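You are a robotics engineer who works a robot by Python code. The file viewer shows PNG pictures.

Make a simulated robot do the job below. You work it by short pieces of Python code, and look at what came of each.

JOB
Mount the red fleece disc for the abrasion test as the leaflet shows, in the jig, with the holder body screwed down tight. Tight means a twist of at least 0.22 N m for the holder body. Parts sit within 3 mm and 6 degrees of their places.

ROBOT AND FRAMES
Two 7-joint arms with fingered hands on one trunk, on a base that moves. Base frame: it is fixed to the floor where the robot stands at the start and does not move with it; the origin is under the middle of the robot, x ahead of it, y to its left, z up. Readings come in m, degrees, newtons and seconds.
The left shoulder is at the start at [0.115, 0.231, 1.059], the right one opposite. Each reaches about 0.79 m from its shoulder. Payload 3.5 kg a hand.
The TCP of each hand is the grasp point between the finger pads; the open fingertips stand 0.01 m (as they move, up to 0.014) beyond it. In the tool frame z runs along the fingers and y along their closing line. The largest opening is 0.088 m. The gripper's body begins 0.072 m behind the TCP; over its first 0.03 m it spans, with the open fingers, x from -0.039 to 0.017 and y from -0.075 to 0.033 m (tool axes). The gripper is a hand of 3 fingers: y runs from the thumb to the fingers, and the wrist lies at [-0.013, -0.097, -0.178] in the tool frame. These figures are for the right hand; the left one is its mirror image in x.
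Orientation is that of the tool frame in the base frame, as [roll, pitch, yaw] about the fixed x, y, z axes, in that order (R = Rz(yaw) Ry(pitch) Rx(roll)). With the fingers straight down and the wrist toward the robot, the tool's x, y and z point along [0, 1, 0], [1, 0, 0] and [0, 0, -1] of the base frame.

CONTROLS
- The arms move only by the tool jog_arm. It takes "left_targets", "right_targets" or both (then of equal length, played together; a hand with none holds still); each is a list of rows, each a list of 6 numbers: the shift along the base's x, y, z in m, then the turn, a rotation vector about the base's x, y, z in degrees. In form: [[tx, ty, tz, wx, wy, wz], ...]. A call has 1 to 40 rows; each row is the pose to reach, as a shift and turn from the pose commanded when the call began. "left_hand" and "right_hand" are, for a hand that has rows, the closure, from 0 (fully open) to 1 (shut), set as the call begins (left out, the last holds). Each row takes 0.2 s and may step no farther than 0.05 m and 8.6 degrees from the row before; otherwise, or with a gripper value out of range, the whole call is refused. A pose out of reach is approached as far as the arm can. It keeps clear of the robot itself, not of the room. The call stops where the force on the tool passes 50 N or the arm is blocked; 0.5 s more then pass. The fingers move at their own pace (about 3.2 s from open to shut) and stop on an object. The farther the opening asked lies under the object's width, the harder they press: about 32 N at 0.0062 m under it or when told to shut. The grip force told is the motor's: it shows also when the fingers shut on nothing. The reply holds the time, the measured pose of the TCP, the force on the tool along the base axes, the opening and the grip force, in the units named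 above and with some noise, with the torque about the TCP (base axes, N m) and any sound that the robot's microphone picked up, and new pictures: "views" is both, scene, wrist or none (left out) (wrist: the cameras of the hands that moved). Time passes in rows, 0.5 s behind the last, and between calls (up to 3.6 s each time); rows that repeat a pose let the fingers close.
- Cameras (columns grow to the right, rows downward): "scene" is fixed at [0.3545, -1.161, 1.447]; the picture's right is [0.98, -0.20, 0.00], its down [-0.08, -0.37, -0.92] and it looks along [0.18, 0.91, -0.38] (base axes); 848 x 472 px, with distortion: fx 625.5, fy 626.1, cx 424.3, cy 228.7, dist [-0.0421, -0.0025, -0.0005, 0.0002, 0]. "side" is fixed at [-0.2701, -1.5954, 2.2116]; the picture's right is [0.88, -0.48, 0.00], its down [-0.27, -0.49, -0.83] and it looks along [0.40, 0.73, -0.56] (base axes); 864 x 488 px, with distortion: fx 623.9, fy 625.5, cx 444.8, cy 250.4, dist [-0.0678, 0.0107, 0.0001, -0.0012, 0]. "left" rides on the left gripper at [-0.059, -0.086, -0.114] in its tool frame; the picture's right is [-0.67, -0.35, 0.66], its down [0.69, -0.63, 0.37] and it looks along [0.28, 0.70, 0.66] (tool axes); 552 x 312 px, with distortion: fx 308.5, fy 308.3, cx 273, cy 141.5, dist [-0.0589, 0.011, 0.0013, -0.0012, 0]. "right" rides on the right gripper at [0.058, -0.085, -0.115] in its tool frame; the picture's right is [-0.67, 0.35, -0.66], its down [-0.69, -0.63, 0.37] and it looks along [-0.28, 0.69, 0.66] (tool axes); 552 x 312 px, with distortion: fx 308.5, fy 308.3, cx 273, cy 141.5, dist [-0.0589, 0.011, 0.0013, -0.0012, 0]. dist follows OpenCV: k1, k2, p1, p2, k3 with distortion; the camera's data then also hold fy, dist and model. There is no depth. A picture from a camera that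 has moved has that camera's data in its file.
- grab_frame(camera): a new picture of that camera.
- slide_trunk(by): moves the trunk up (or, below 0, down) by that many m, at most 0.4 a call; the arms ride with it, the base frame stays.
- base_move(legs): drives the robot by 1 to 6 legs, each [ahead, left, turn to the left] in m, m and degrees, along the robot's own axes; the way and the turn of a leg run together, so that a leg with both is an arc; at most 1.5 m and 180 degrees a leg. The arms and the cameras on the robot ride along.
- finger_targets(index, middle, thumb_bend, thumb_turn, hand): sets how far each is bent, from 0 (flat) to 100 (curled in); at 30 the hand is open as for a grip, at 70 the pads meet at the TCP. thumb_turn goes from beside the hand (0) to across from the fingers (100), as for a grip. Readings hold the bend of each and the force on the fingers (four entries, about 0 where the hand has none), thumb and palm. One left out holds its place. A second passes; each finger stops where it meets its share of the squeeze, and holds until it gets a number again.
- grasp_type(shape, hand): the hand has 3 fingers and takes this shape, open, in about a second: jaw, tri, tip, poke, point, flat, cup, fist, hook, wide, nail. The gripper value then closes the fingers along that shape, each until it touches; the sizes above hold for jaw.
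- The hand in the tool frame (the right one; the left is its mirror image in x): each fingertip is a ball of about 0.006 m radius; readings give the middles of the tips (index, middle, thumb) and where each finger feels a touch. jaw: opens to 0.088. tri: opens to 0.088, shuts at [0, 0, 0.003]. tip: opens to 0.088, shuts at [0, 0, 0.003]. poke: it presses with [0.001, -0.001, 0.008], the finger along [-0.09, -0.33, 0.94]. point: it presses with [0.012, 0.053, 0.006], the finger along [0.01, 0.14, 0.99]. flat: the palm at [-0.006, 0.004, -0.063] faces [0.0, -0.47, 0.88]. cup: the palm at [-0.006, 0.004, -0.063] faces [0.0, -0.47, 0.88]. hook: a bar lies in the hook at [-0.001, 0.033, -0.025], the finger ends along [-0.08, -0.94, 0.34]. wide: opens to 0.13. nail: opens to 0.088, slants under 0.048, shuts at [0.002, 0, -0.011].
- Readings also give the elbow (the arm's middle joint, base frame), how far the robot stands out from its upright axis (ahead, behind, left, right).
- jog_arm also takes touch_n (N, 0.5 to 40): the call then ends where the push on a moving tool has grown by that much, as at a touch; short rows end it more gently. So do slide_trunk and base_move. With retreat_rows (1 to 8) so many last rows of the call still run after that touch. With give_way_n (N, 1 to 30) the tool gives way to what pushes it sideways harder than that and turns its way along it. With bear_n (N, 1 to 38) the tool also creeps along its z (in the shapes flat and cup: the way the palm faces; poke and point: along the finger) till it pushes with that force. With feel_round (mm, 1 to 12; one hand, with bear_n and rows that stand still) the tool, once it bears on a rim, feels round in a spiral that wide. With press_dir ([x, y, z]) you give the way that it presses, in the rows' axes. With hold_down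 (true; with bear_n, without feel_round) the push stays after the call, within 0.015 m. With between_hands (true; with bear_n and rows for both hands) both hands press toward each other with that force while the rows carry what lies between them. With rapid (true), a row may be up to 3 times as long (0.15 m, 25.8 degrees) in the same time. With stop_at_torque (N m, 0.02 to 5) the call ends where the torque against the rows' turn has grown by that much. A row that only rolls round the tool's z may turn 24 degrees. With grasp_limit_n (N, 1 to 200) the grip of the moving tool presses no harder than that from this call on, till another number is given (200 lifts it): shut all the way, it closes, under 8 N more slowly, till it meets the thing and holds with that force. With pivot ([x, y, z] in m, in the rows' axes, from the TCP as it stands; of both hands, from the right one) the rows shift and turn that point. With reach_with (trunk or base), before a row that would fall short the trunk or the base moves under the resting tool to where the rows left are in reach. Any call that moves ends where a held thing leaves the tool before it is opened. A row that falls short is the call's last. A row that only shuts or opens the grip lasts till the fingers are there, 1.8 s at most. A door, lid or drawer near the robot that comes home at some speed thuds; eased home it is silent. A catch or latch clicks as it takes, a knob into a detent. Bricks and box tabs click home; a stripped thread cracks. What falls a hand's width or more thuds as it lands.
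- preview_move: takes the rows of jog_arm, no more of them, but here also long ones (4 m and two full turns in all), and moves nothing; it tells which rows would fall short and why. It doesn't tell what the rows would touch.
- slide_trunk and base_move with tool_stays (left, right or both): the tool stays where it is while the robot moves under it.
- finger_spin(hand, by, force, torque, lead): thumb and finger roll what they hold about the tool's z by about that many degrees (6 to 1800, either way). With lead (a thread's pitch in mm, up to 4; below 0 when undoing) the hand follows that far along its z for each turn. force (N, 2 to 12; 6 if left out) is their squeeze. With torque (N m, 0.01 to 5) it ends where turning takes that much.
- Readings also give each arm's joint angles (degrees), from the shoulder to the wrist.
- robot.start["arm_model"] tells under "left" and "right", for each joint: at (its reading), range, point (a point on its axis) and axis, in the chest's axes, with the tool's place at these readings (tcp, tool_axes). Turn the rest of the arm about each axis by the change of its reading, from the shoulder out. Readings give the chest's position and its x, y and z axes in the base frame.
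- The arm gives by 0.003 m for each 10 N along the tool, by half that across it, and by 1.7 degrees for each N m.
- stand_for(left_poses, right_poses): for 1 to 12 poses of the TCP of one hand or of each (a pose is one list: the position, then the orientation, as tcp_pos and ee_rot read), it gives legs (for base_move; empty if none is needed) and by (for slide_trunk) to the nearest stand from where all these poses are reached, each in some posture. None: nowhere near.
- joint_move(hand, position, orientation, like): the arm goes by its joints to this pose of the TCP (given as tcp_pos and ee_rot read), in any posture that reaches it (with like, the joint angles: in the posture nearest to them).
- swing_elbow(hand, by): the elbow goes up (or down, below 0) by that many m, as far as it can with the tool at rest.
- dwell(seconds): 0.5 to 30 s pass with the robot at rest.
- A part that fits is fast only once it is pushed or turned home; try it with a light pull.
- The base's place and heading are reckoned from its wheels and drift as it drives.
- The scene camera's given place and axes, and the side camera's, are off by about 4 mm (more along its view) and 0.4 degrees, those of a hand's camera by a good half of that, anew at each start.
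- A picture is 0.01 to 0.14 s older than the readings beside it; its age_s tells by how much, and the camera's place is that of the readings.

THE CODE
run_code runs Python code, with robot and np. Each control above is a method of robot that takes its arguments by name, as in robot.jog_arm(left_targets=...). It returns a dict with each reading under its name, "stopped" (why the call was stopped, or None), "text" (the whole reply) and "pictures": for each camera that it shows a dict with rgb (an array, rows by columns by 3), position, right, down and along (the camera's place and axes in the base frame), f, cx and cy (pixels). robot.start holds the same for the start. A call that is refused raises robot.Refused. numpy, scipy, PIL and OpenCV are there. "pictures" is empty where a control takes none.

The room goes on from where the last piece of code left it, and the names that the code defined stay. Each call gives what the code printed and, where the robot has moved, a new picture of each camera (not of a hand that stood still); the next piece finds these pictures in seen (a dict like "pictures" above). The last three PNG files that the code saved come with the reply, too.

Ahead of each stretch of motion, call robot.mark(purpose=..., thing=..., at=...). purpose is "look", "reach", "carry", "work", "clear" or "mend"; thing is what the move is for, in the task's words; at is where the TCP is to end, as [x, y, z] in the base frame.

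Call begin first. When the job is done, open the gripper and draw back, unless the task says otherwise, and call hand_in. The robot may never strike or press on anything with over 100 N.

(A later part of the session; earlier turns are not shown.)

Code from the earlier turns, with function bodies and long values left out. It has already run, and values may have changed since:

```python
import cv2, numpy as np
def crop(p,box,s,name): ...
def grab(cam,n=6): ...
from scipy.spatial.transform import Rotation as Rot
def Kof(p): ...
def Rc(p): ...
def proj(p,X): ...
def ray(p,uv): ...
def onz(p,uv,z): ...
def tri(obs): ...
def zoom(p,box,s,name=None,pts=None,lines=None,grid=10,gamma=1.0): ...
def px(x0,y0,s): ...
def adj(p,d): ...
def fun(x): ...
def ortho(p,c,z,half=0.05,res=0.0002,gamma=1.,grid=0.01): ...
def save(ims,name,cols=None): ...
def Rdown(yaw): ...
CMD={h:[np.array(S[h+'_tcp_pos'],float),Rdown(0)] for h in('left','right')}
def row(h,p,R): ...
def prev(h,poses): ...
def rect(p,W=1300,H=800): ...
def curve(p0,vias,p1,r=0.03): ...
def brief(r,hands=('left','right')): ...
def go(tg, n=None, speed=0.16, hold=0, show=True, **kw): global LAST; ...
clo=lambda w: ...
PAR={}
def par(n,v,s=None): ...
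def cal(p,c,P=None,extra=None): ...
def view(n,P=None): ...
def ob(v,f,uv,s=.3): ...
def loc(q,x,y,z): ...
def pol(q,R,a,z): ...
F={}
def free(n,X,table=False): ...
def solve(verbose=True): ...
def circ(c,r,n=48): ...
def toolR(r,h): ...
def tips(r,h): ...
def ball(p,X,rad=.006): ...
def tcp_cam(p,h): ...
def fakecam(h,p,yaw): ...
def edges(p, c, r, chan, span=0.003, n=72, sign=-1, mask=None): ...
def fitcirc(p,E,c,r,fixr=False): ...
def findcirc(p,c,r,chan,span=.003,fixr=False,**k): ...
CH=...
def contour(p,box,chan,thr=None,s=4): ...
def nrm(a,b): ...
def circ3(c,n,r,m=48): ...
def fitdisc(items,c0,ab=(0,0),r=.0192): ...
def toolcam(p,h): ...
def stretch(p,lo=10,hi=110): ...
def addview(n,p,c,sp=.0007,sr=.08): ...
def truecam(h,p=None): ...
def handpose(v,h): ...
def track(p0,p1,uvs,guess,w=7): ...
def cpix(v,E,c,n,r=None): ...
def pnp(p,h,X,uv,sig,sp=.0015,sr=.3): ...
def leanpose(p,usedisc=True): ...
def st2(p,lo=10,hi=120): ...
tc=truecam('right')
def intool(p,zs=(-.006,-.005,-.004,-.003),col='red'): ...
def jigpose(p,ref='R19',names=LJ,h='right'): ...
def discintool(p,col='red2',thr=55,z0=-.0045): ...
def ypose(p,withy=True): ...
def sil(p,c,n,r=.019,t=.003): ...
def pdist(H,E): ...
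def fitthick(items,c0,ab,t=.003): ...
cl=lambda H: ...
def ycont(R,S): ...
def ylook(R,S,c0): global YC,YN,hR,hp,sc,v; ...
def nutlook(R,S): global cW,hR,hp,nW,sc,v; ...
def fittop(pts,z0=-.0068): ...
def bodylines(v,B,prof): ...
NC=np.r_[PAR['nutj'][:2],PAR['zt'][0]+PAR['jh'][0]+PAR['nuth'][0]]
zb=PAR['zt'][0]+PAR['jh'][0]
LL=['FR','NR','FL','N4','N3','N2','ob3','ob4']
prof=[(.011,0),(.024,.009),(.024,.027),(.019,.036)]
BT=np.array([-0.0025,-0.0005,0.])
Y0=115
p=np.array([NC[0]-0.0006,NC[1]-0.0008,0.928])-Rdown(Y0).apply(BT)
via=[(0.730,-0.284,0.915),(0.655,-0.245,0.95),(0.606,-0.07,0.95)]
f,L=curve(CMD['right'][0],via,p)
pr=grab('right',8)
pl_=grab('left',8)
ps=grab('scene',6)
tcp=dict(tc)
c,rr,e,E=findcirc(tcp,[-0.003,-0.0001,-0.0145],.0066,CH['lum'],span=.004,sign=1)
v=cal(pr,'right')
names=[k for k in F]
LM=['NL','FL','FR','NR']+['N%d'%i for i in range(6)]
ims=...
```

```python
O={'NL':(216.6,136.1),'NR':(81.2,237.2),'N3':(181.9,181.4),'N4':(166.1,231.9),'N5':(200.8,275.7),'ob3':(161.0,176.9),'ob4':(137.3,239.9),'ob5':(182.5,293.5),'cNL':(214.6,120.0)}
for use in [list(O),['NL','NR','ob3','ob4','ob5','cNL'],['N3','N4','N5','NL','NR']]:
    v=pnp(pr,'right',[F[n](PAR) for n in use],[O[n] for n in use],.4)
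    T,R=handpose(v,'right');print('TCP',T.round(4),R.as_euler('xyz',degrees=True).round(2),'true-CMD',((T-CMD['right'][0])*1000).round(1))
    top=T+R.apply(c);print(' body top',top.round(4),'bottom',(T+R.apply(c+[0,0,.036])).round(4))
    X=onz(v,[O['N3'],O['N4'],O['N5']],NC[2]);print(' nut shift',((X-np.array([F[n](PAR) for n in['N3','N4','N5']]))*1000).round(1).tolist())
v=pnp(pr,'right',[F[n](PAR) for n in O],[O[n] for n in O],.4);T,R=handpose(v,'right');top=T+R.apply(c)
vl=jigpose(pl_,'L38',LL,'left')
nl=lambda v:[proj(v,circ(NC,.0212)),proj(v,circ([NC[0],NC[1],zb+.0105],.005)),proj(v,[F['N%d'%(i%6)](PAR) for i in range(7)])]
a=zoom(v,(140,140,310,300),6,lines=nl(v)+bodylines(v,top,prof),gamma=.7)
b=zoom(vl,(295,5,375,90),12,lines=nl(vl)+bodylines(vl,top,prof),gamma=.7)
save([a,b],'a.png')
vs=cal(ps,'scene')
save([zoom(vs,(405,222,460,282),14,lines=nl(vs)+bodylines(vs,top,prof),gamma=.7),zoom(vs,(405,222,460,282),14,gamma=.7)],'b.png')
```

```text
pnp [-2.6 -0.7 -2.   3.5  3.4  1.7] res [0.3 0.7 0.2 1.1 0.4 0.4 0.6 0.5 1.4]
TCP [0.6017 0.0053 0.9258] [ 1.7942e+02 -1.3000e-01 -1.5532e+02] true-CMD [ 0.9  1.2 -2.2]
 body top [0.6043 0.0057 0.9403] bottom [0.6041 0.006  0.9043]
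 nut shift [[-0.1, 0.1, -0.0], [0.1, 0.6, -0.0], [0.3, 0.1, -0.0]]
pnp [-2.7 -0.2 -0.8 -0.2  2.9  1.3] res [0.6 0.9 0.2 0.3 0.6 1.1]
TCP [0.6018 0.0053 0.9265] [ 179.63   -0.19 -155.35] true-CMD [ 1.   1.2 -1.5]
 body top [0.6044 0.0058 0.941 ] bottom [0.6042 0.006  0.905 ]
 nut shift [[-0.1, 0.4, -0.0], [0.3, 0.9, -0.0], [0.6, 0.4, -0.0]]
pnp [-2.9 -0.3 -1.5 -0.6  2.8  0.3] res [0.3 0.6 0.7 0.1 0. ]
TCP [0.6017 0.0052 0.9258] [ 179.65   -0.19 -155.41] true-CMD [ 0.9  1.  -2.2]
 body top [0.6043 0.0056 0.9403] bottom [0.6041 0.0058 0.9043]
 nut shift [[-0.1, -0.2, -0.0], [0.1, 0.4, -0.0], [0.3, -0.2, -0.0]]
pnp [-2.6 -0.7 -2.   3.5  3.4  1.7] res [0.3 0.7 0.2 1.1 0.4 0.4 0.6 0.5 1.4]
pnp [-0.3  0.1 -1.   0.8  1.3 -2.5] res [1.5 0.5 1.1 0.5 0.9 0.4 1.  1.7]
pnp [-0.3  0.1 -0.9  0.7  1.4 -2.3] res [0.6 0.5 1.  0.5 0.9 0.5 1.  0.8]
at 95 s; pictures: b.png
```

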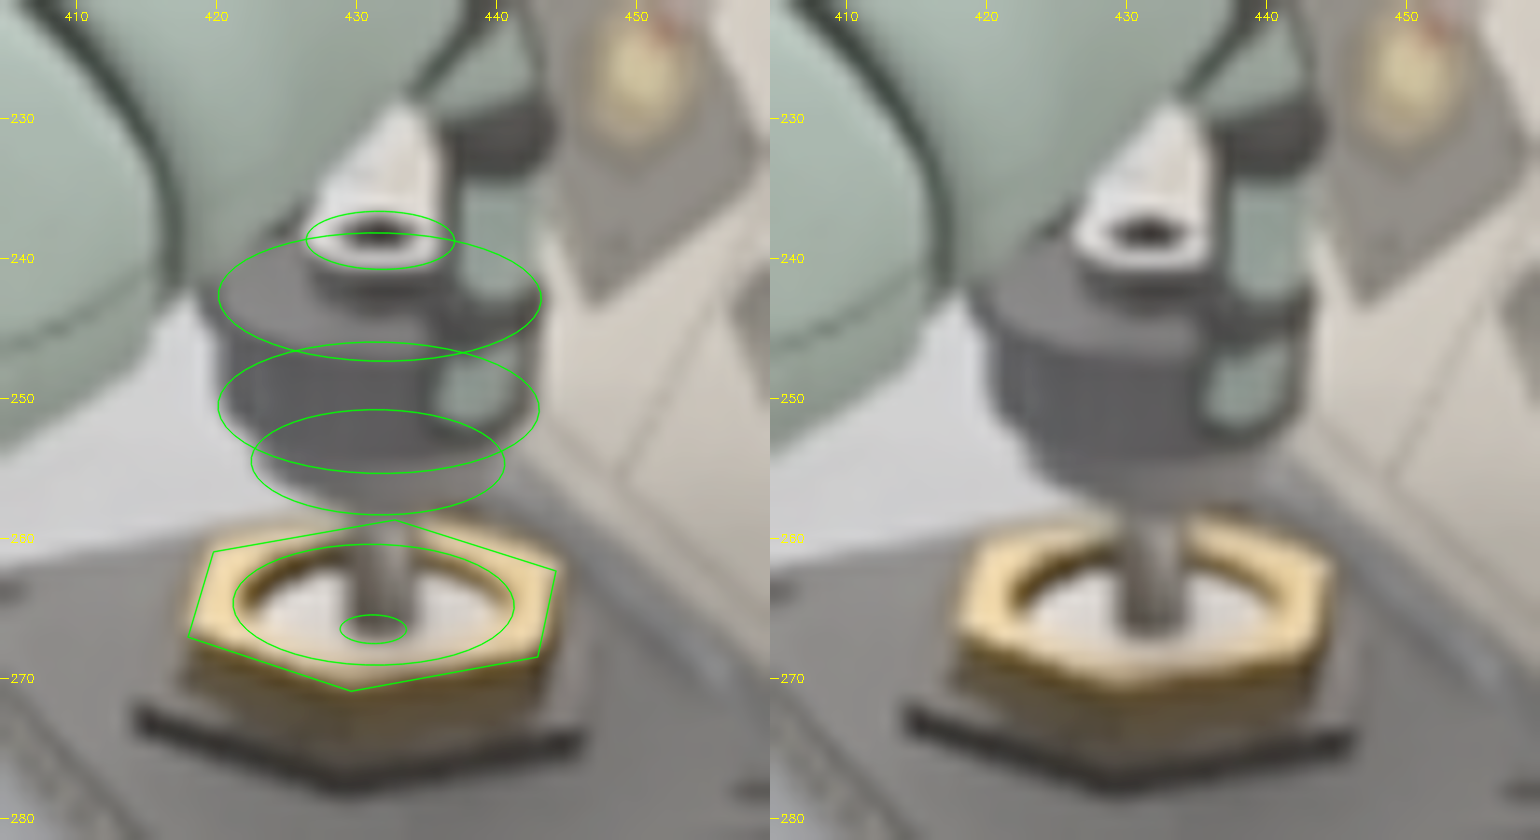

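```python
save([a,b],'d.png')
```

```text
at 95 s; pictures: none, as the robot has not moved
```

```python
save([a],'a.png');save([b],'b.png')
```

```text
at 95 s; pictures: a.png, b.png
```

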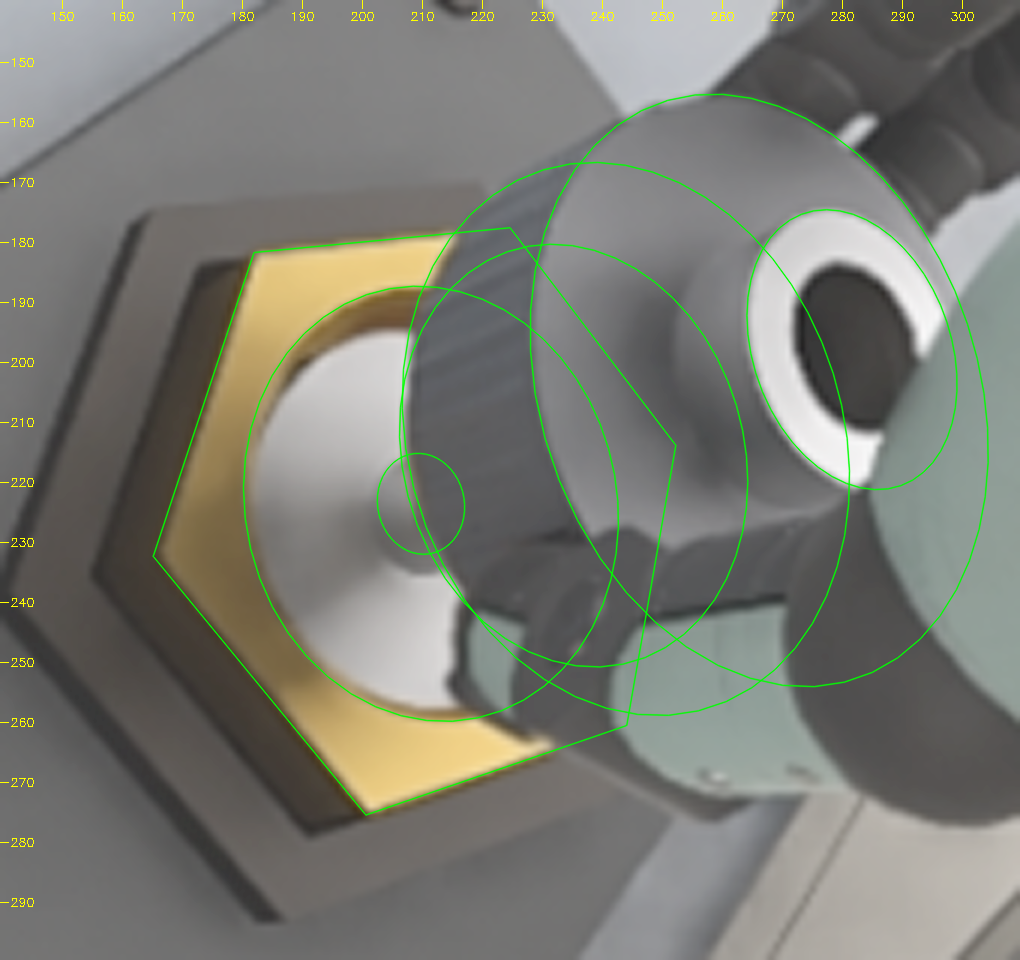

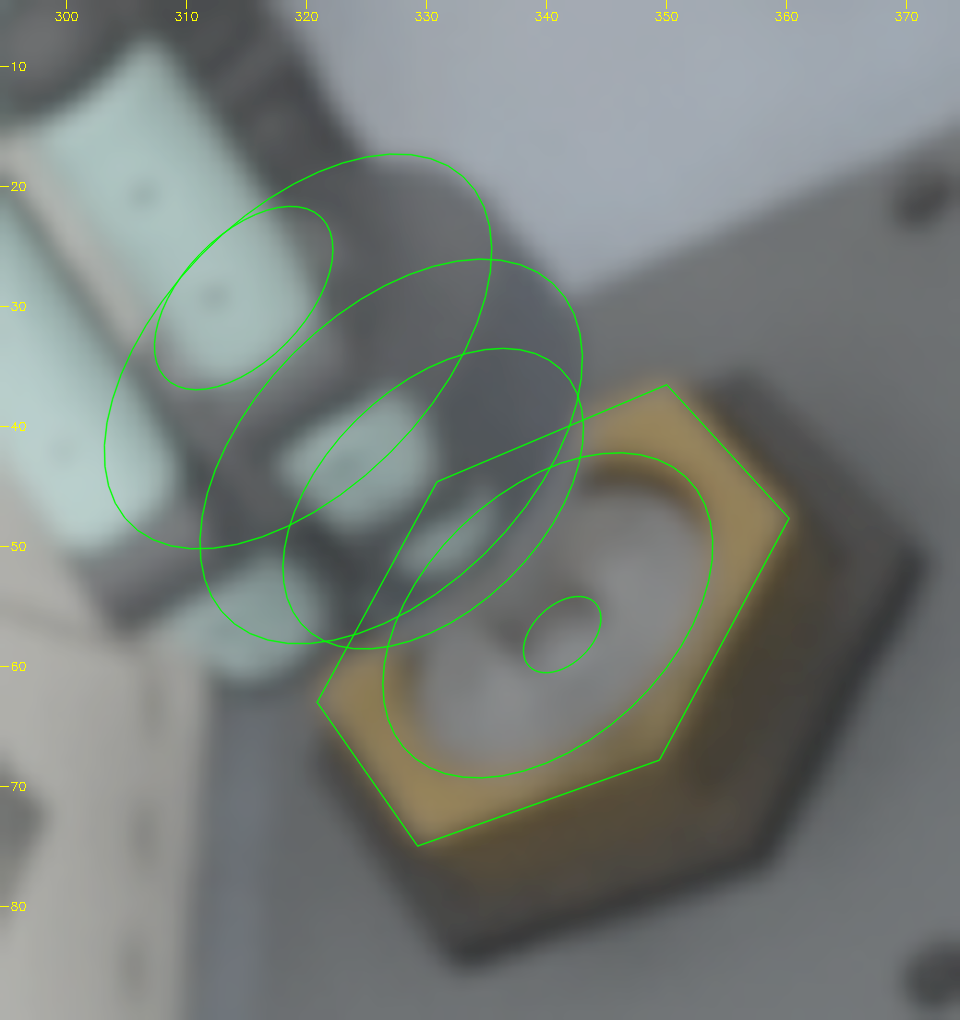

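```python
P0=CMD['right'][0].copy()
dz=list(np.arange(1,11)*.002)+list(.02+np.arange(1,13)*.0008)
r=robot.jog_arm(right_targets=[[0,0,-float(d),0,0,0] for d in dz],touch_n=3);LAST=r
brief(r,['right'])
CMD['right'][0]=np.array([P0[0],P0[1],r['right_tcp_pos'][2]]) if r['stopped'] else P0-[0,0,dz[-1]]
pr=grab('right',8); pl_=grab('left',8); ps=grab('scene',6)
tcp=dict(tc);tcp['rgb']=pr['rgb']
c,rr,e,E=findcirc(tcp,[-0.003,-0.0001,-0.0145],.0066,CH['lum'],span=.004,sign=1)
print(c,rr,e)
zoom(pr,(60,80,340,312),4,name='a.png',gamma=.7);zoom(ps,(405,222,460,282),14,name='b.png',gamma=.7);zoom(pl_,(295,5,375,90),10,name='c.png',gamma=.7);
```

```text
t 98.5 stopped: stopped in row 15 (right hand): the force on the tool changed by as much as was asked; the commanded pose now lies on the row's line, as far along as the tool got
right {'tcp_pos': [0.6006, 0.0045, 0.9055], 'ee_rot': [179.7, 0.0, -155.4], 'wrist_force': [-3.1, -1.1, -2.1], 'wrist_torque': [-0.05, 0.05, 0.0], 'width': 0.0364, 'finger_force': 18.2, 'shape': 'jaw', 'bend': [53.0, 52.0, 55.0, 100.0], 'finger forces': [10.8, 6.7, 0.0, 0.0, 17.9, 0.1], 'fingertips': [[0.0055, 0.0252, 0.0042], [-0.0091, 0.0265, 0.0027], [0.0001, -0.0269, 0.0021]], 'touch': [[0.0041, 0.0223, 0.0039], [-0.0089, 0.0227, 0.0033], [0.0001, -0.023, 0.0026]], 'joint angles': [95.3, 23.8, -42.0, 50.0, 137.6, -116.0, -30.4], 'elbow': [0.417, -0.2331, 1.0165]}
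  >> right joints allow a turn about the tool's z of [190.0, -20.0]
  >> stopped in row 15 (right hand) the force on the tool changed by as much as was asked; the commanded pose now lies on the row's line, as far along as the tool got
[-0.00286073 -0.00050149 -0.0145    ] 0.0065014625900670685 7.02034154727001e-05
at 99 s; pictures: scene, right, side, a.png, b.png, c.png
```

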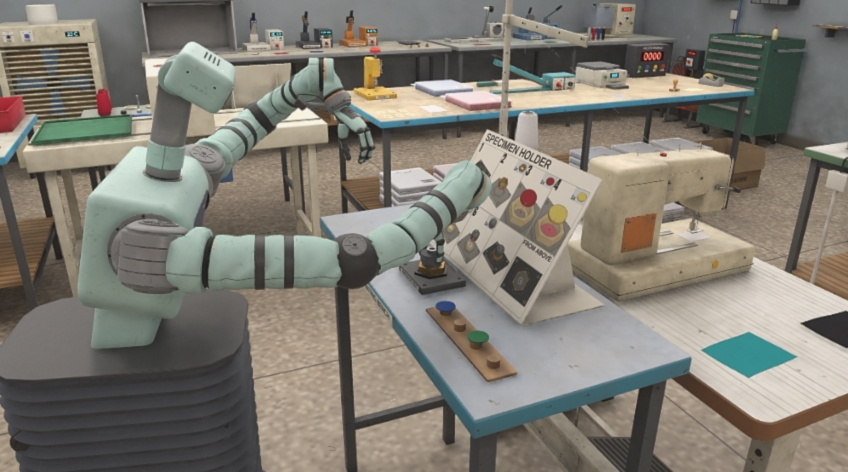

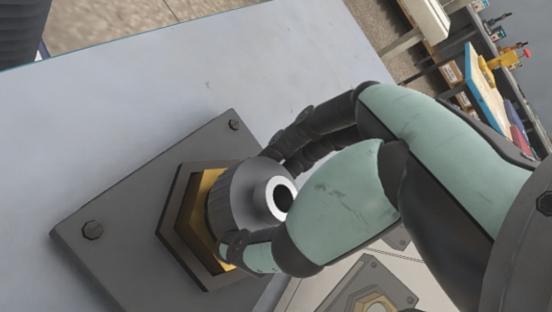

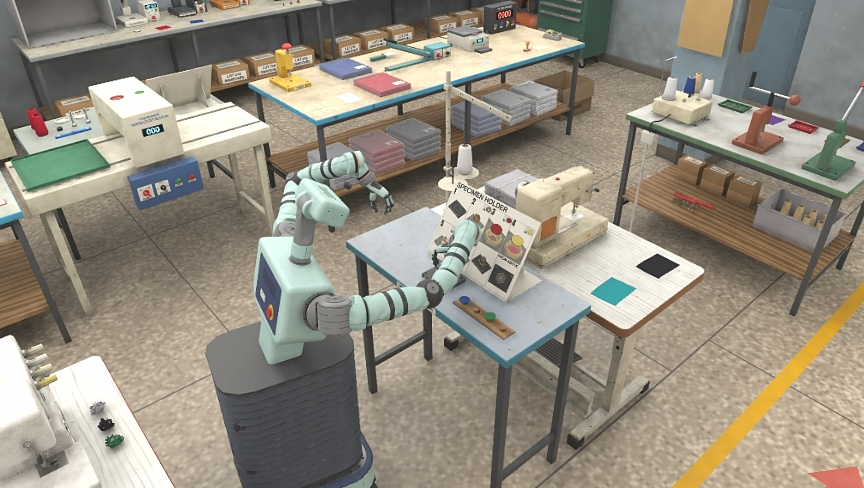

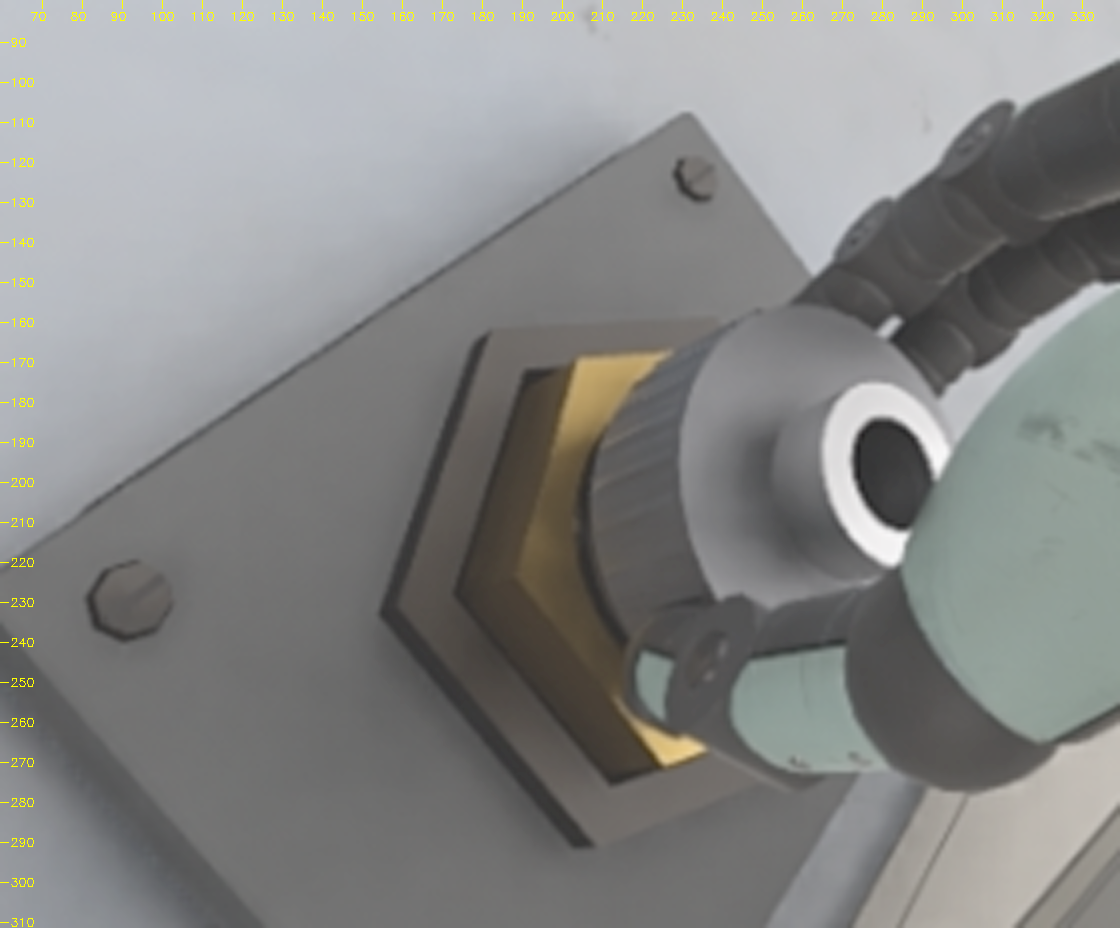

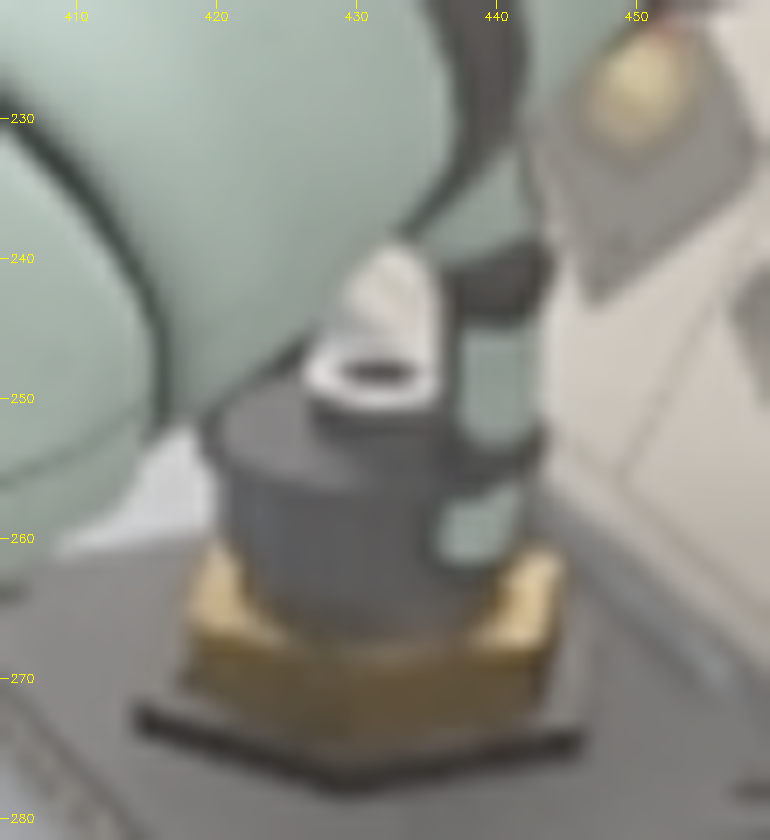

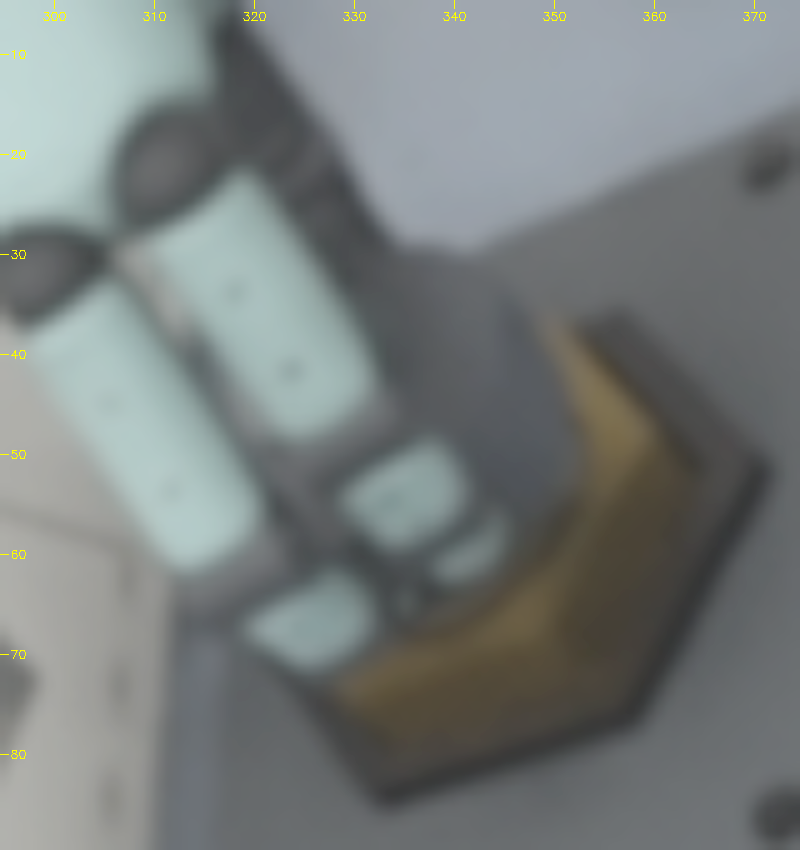

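```python
vprev=v
def trackpose(p,v0,names,h='right',ex=None,half=.004):
    X=np.array([F[n](PAR) for n in names]);v=cal(p,h,extra=ex)
    for it_ in range(2):
        u=[];sc=[]
        for x in X:
            a=cv2.cvtColor(ortho(v0,x,x[2],half=half,res=.00015,grid=0),cv2.COLOR_RGB2GRAY);b=cv2.cvtColor(ortho(v,x,x[2],half=half+(.004 if it_==0 else .0015),res=.00015,grid=0),cv2.COLOR_RGB2GRAY)
            m=cv2.matchTemplate(b,a,cv2.TM_CCOEFF_NORMED);i,j=np.unravel_index(m.argmax(),m.shape);c=(m.shape[0]-1)/2
            u.append(proj(v,x+[-(i-c)*.00015,-(j-c)*.00015,0])[0]);sc.append(m.max())
        v=pnp(p,h,X,u,.4)
    print(np.round(sc,2))
    return v
EX=np.array([-2.6,-.7,-2,3.5,3.4,1.7])/1000
v=trackpose(pr,vprev,['NL','NR','ob3','ob4','ob5','cNL'],ex=EX,half=.006)
T,R=handpose(v,'right');print('TCP',T.round(4),R.as_euler('xyz',degrees=True).round(2))
top=T+R.apply(c);print('top',top.round(4))
vl=dict(vl);vl['rgb']=pl_['rgb'];vs=cal(ps,'scene')
zoom(v,(150,140,310,300),6,lines=nl(v)+bodylines(v,top,prof),gamma=.6,name='a.png')
zoom(vl,(295,5,375,90),11,lines=nl(vl)+bodylines(vl,top,prof),gamma=.7,name='b.png')
zoom(vs,(405,232,460,282),16,lines=nl(vs)+bodylines(vs,top,prof),gamma=.7,name='c.png');
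fs=[robot.grab_frame(camera='right') for i in range(3)]
print([k for k in fs[0]][:12]);print([f.get('right_wrist_force') for f in fs])
```

```text
pnp [-0.5  0.3 -1.6  2.1  6.2  0.3] res [0.2 0.2 0.3 0.2 0.3 0.1]
pnp [-0.6  0.2 -1.6  2.6  5.6 -0.3] res [0.1 0.1 0.4 0.1 0.3 0.1]
[0.99 0.98 0.99 0.99 0.98 1.  ]
TCP [0.6017 0.0052 0.9031] [ 179.45   -0.26 -155.39]
top [0.6046 0.0059 0.9176]
['stopped', 'text', 'taken', 'pictures']
[None, None, None]
at 99 s; pictures: a.png, b.png, c.png
```

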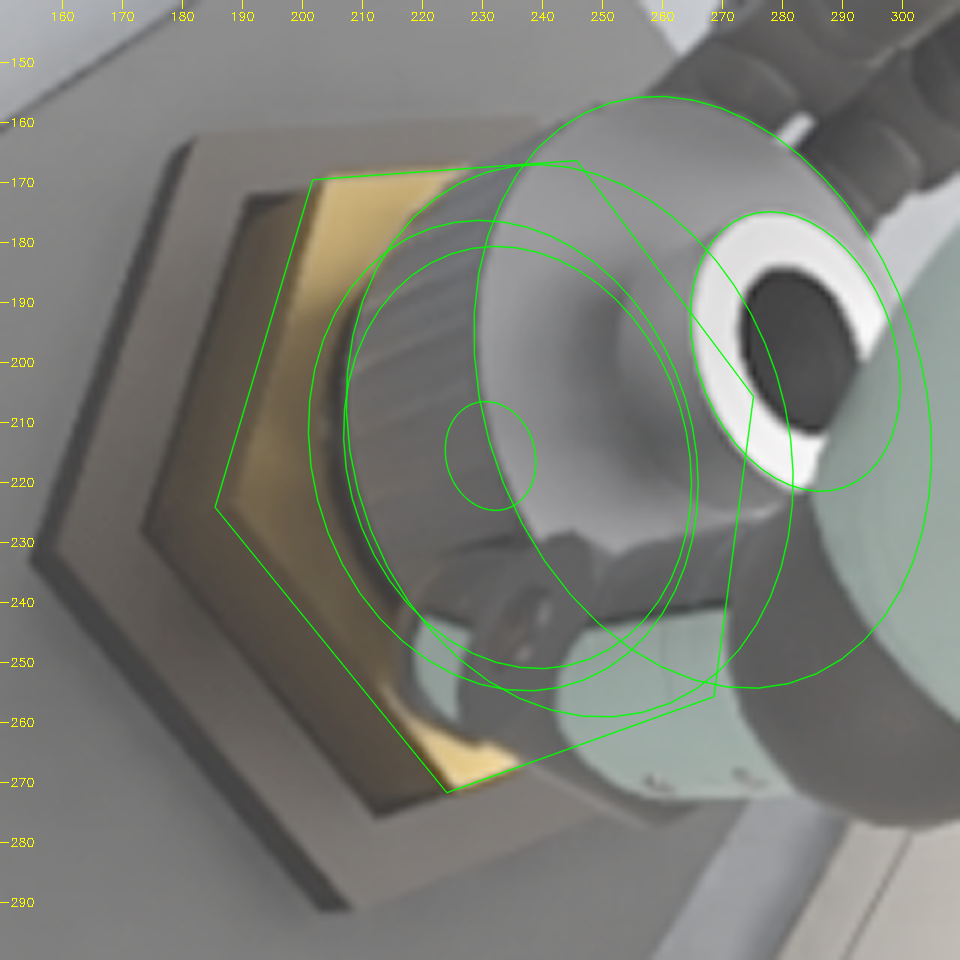

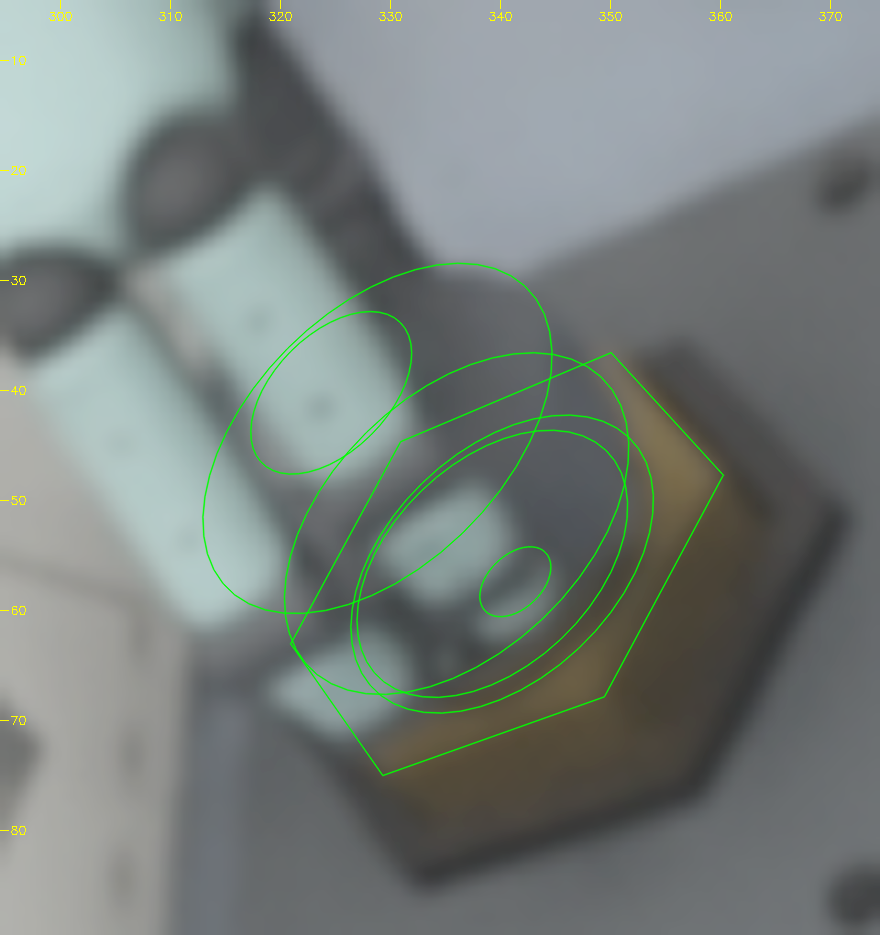

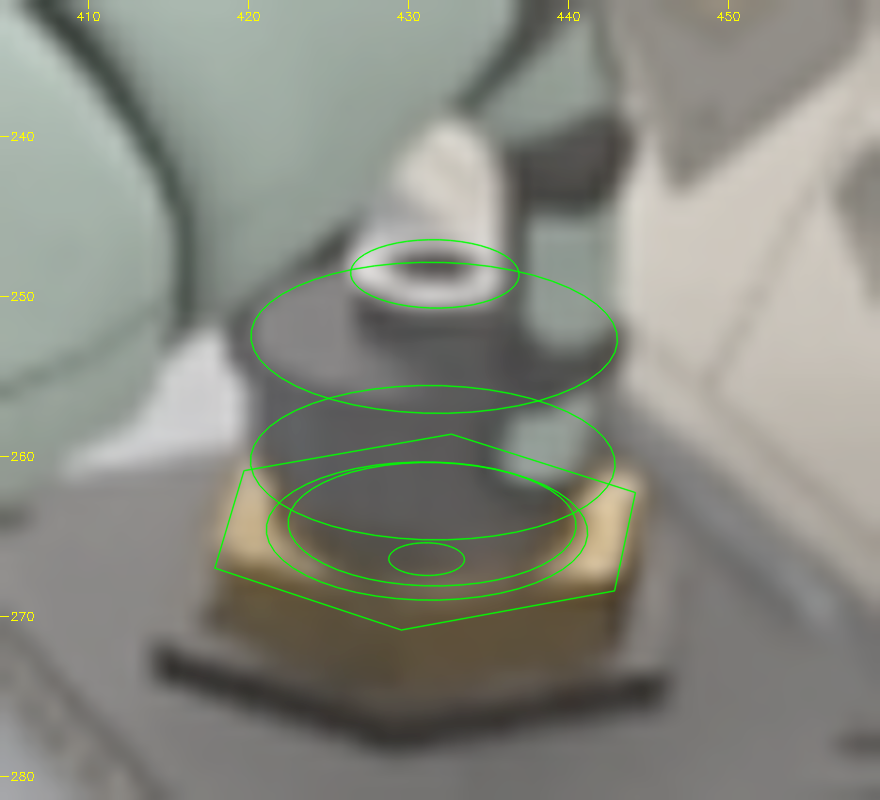

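```python
def yawof(R): 
    y=R.apply([0,1,0]);return float(np.degrees(np.arctan2(y[1],y[0])))
def ramp(total,vmax,acc=3):
    n=int(np.ceil(abs(total)/vmax))+acc
    w=np.minimum(1,np.minimum(np.arange(1,n+1),np.arange(n,0,-1))/(acc+1.));return np.cumsum(w)/w.sum()
def stroke(deg,vmax=8,shift=(0,0,0),ax=(-0.0027,-0.0005,0),**kw):
    global LAST
    R0=CMD['right'][1];piv=R0.apply(ax);us=ramp(deg,vmax);sh=np.array(shift,float)
    rows=[[float(x) for x in np.r_[sh*min(1,(i+1)/3),0,0,deg*u]] for i,u in enumerate(us)]
    r=robot.jog_arm(right_targets=rows,pivot=[float(x) for x in piv],**kw);LAST=r
    d=(yawof(toolR(r,'right'))-yawof(R0)+.3) if r['stopped'] else deg
    Q=Rot.from_euler('z',d,degrees=True)
    p=CMD['right'][0]+piv+sh-Q.apply(piv);p[2]=r['right_tcp_pos'][2]+.0013
    CMD['right']=[p,Q*R0];brief(r,['right']);print('turned',round(d,1),'CMD',p.round(4),round(yawof(CMD['right'][1]),1))
    return r
robot.mark(purpose='work',thing='holder body',at=[0.6056,0.0050,0.902])
r=stroke(-175,shift=(-0.0005,-0.0001,0),bear_n=4,stop_at_torque=0.2)
def look():
    global pr,pl_,ps,c
    pr=grab('right',8); pl_=grab('left',8); ps=grab('scene',6)
    tcp=dict(tc);tcp['rgb']=pr['rgb']
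    c,rr,e,E=findcirc(tcp,[-0.003,-0.0001,-0.0145],.0066,CH['lum'],span=.004,sign=1)
    print('hole in tool',c.round(4),round(rr,4),round(e,5))
    vl['rgb']=pl_['rgb'];vs=cal(ps,'scene')
    zoom(pr,(60,80,340,312),4,name='a.png',gamma=.7);zoom(vs,(405,222,460,282),14,name='b.png',gamma=.7,lines=nl(vs)[2:]);zoom(vl,(295,5,375,90),10,name='c.png',gamma=.7,lines=nl(vl)[2:]);
look()
```

```text
t 103.9 stopped: None
right {'tcp_pos': [0.6075, 0.0054, 0.9024], 'ee_rot': [179.5, 0.0, 29.9], 'wrist_force': [4.5, 2.3, 3.7], 'wrist_torque': [0.02, 0.02, 0.03], 'width': 0.0364, 'finger_force': 18.0, 'shape': 'jaw', 'bend': [53.0, 52.0, 55.0, 99.0], 'finger forces': [12.0, 6.6, 0.0, 0.1, 18.6, 0.1], 'fingertips': [[0.0048, 0.0238, 0.0026], [-0.0091, 0.0265, 0.0027], [0.0021, -0.0271, 0.0031]], 'touch': [[0.0041, 0.0218, 0.0027], [-0.0078, 0.0221, 0.003], [0.0003, -0.0245, 0.0032]], 'joint angles': [118.1, 18.7, -87.6, 63.0, 125.8, -133.5, 174.5], 'elbow': [0.4066, -0.1686, 1.1102]}
  >> right joints allow a turn about the tool's z of [10.0, -190.0]
turned -175 CMD [0.6055 0.0056 0.9037] -60.0
hole in tool [-0.002  -0.0004 -0.0145] 0.0067 4e-05
at 104 s; pictures: scene, right, side, a.png, b.png, c.png
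```

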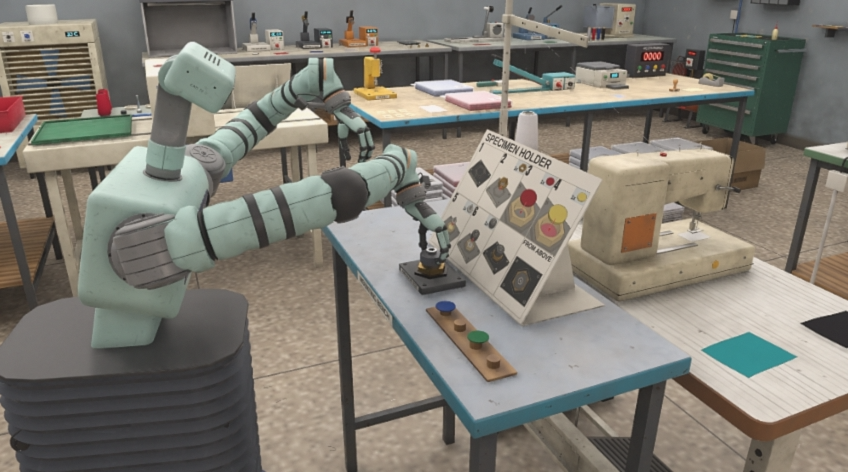

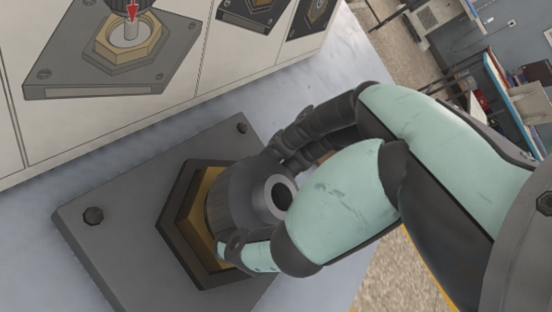

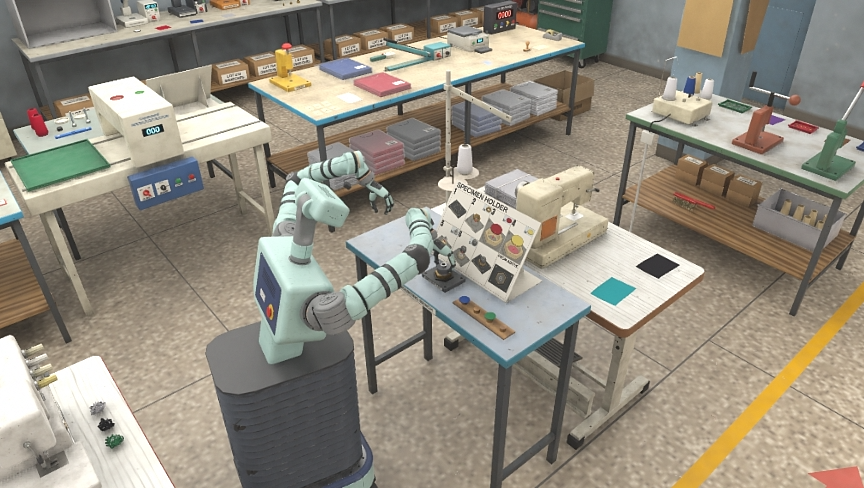

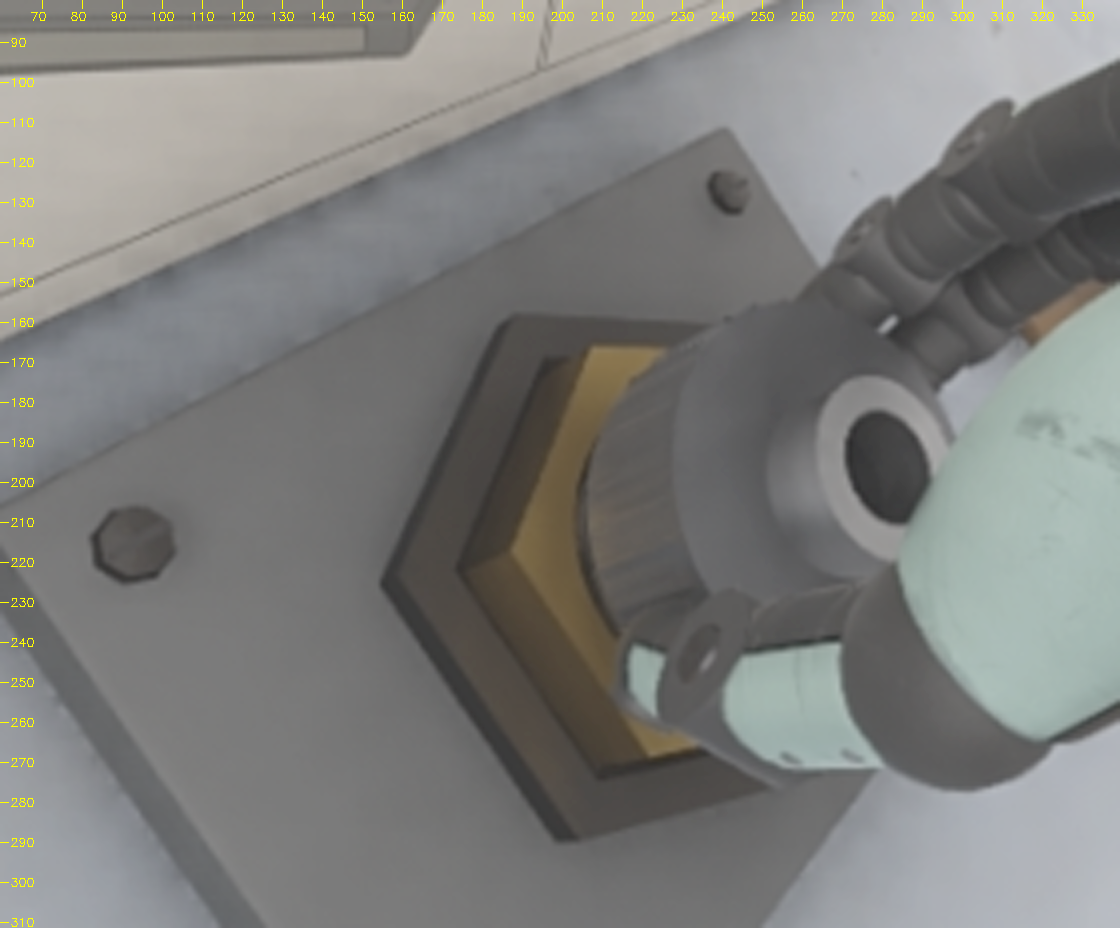

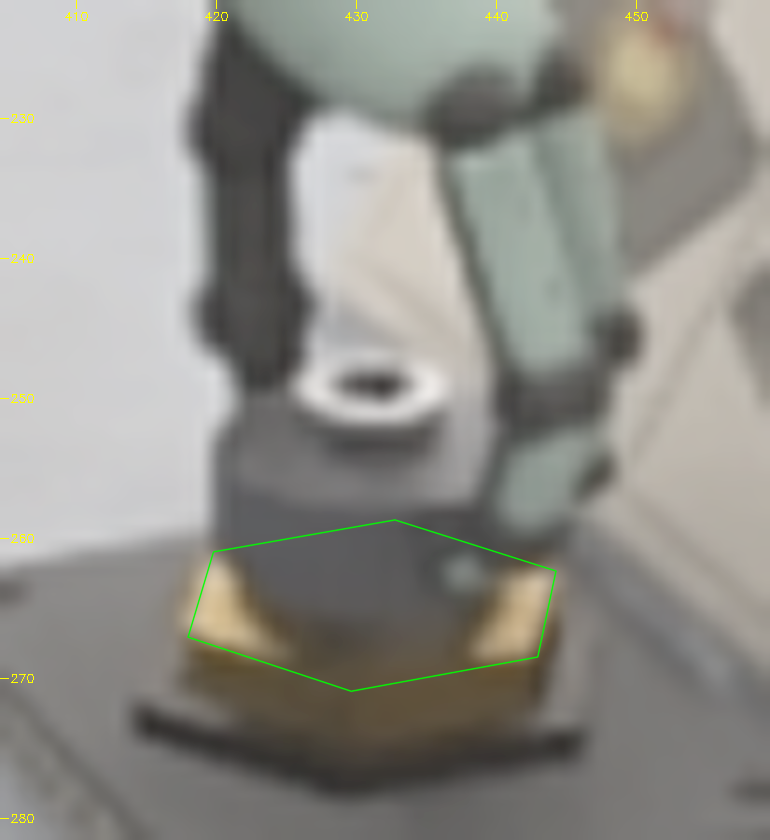

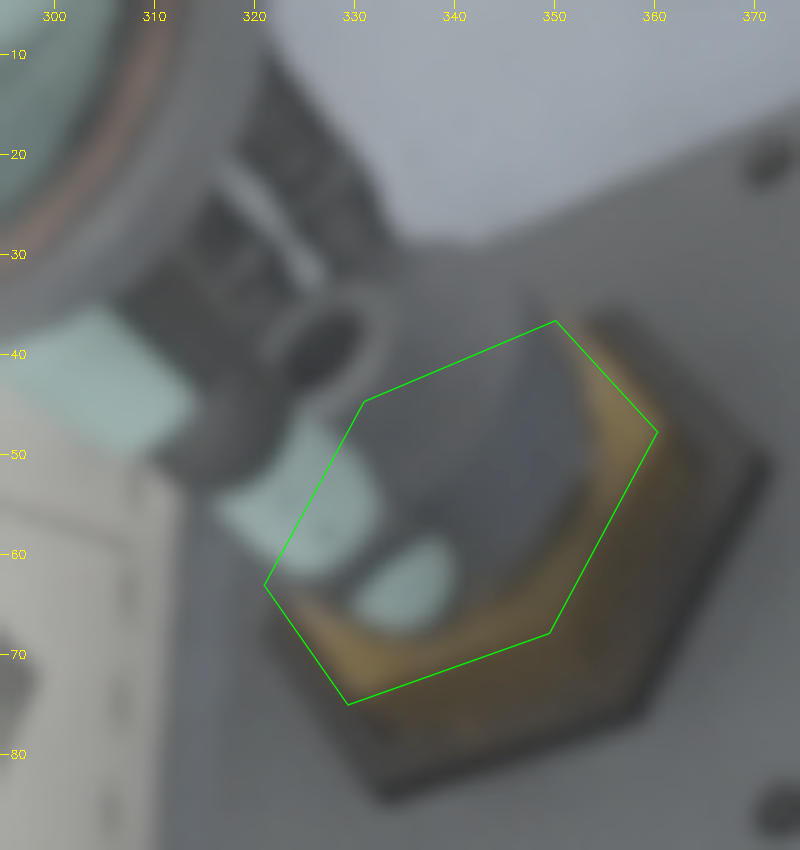

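```python
O={'FL':(93.5,215.2),'FR':(242.6,127.2),'ob1':(154.2,225.6),'ob0':(184.5,160.0),'ob2':(199,290),'cFR':(240.8,110.8)}
vE=pnp(pr,'right',[F[n](PAR) for n in O],[O[n] for n in O],.4);T,R=handpose(vE,'right');top=T+R.apply(c)
print('TCP',T.round(4),R.as_euler('xyz',degrees=True).round(2),'top',top.round(4),'true-CMD',((T-CMD['right'][0])*1000).round(1))
print(onz(vE,[(207,165.8),(187,217.3),(221.8,269)],NC[2])-np.array([F[n](PAR) for n in['N0','N1','N2']]))
zoom(vE,(150,140,310,300),6,lines=nl(vE)[2:]+bodylines(vE,top,prof),gamma=.6,name='a.png');
vs=cal(ps,'scene');zoom(vs,(405,232,460,282),16,lines=bodylines(vs,top,prof),gamma=.7,name='c.png');
```

```text
pnp [-0.6 -1.6 -2.5 -1.1  0.3  0.4] res [0.1 0.5 0.4 1.6 0.1 1.6]
TCP [0.6056 0.0056 0.9019] [ 1.794e+02 -9.000e-02  2.987e+01] top [0.6035 0.005  0.9164] true-CMD [ 0.  -0.  -1.8]
[[-4.07986854e-04 -9.77076749e-04 -1.12537751e-06]
 [-5.71597077e-04 -1.19186678e-03 -1.12537751e-06]
 [-5.25227585e-04 -1.19949650e-03 -1.12537751e-06]]
at 104 s; pictures: a.png, c.png
```

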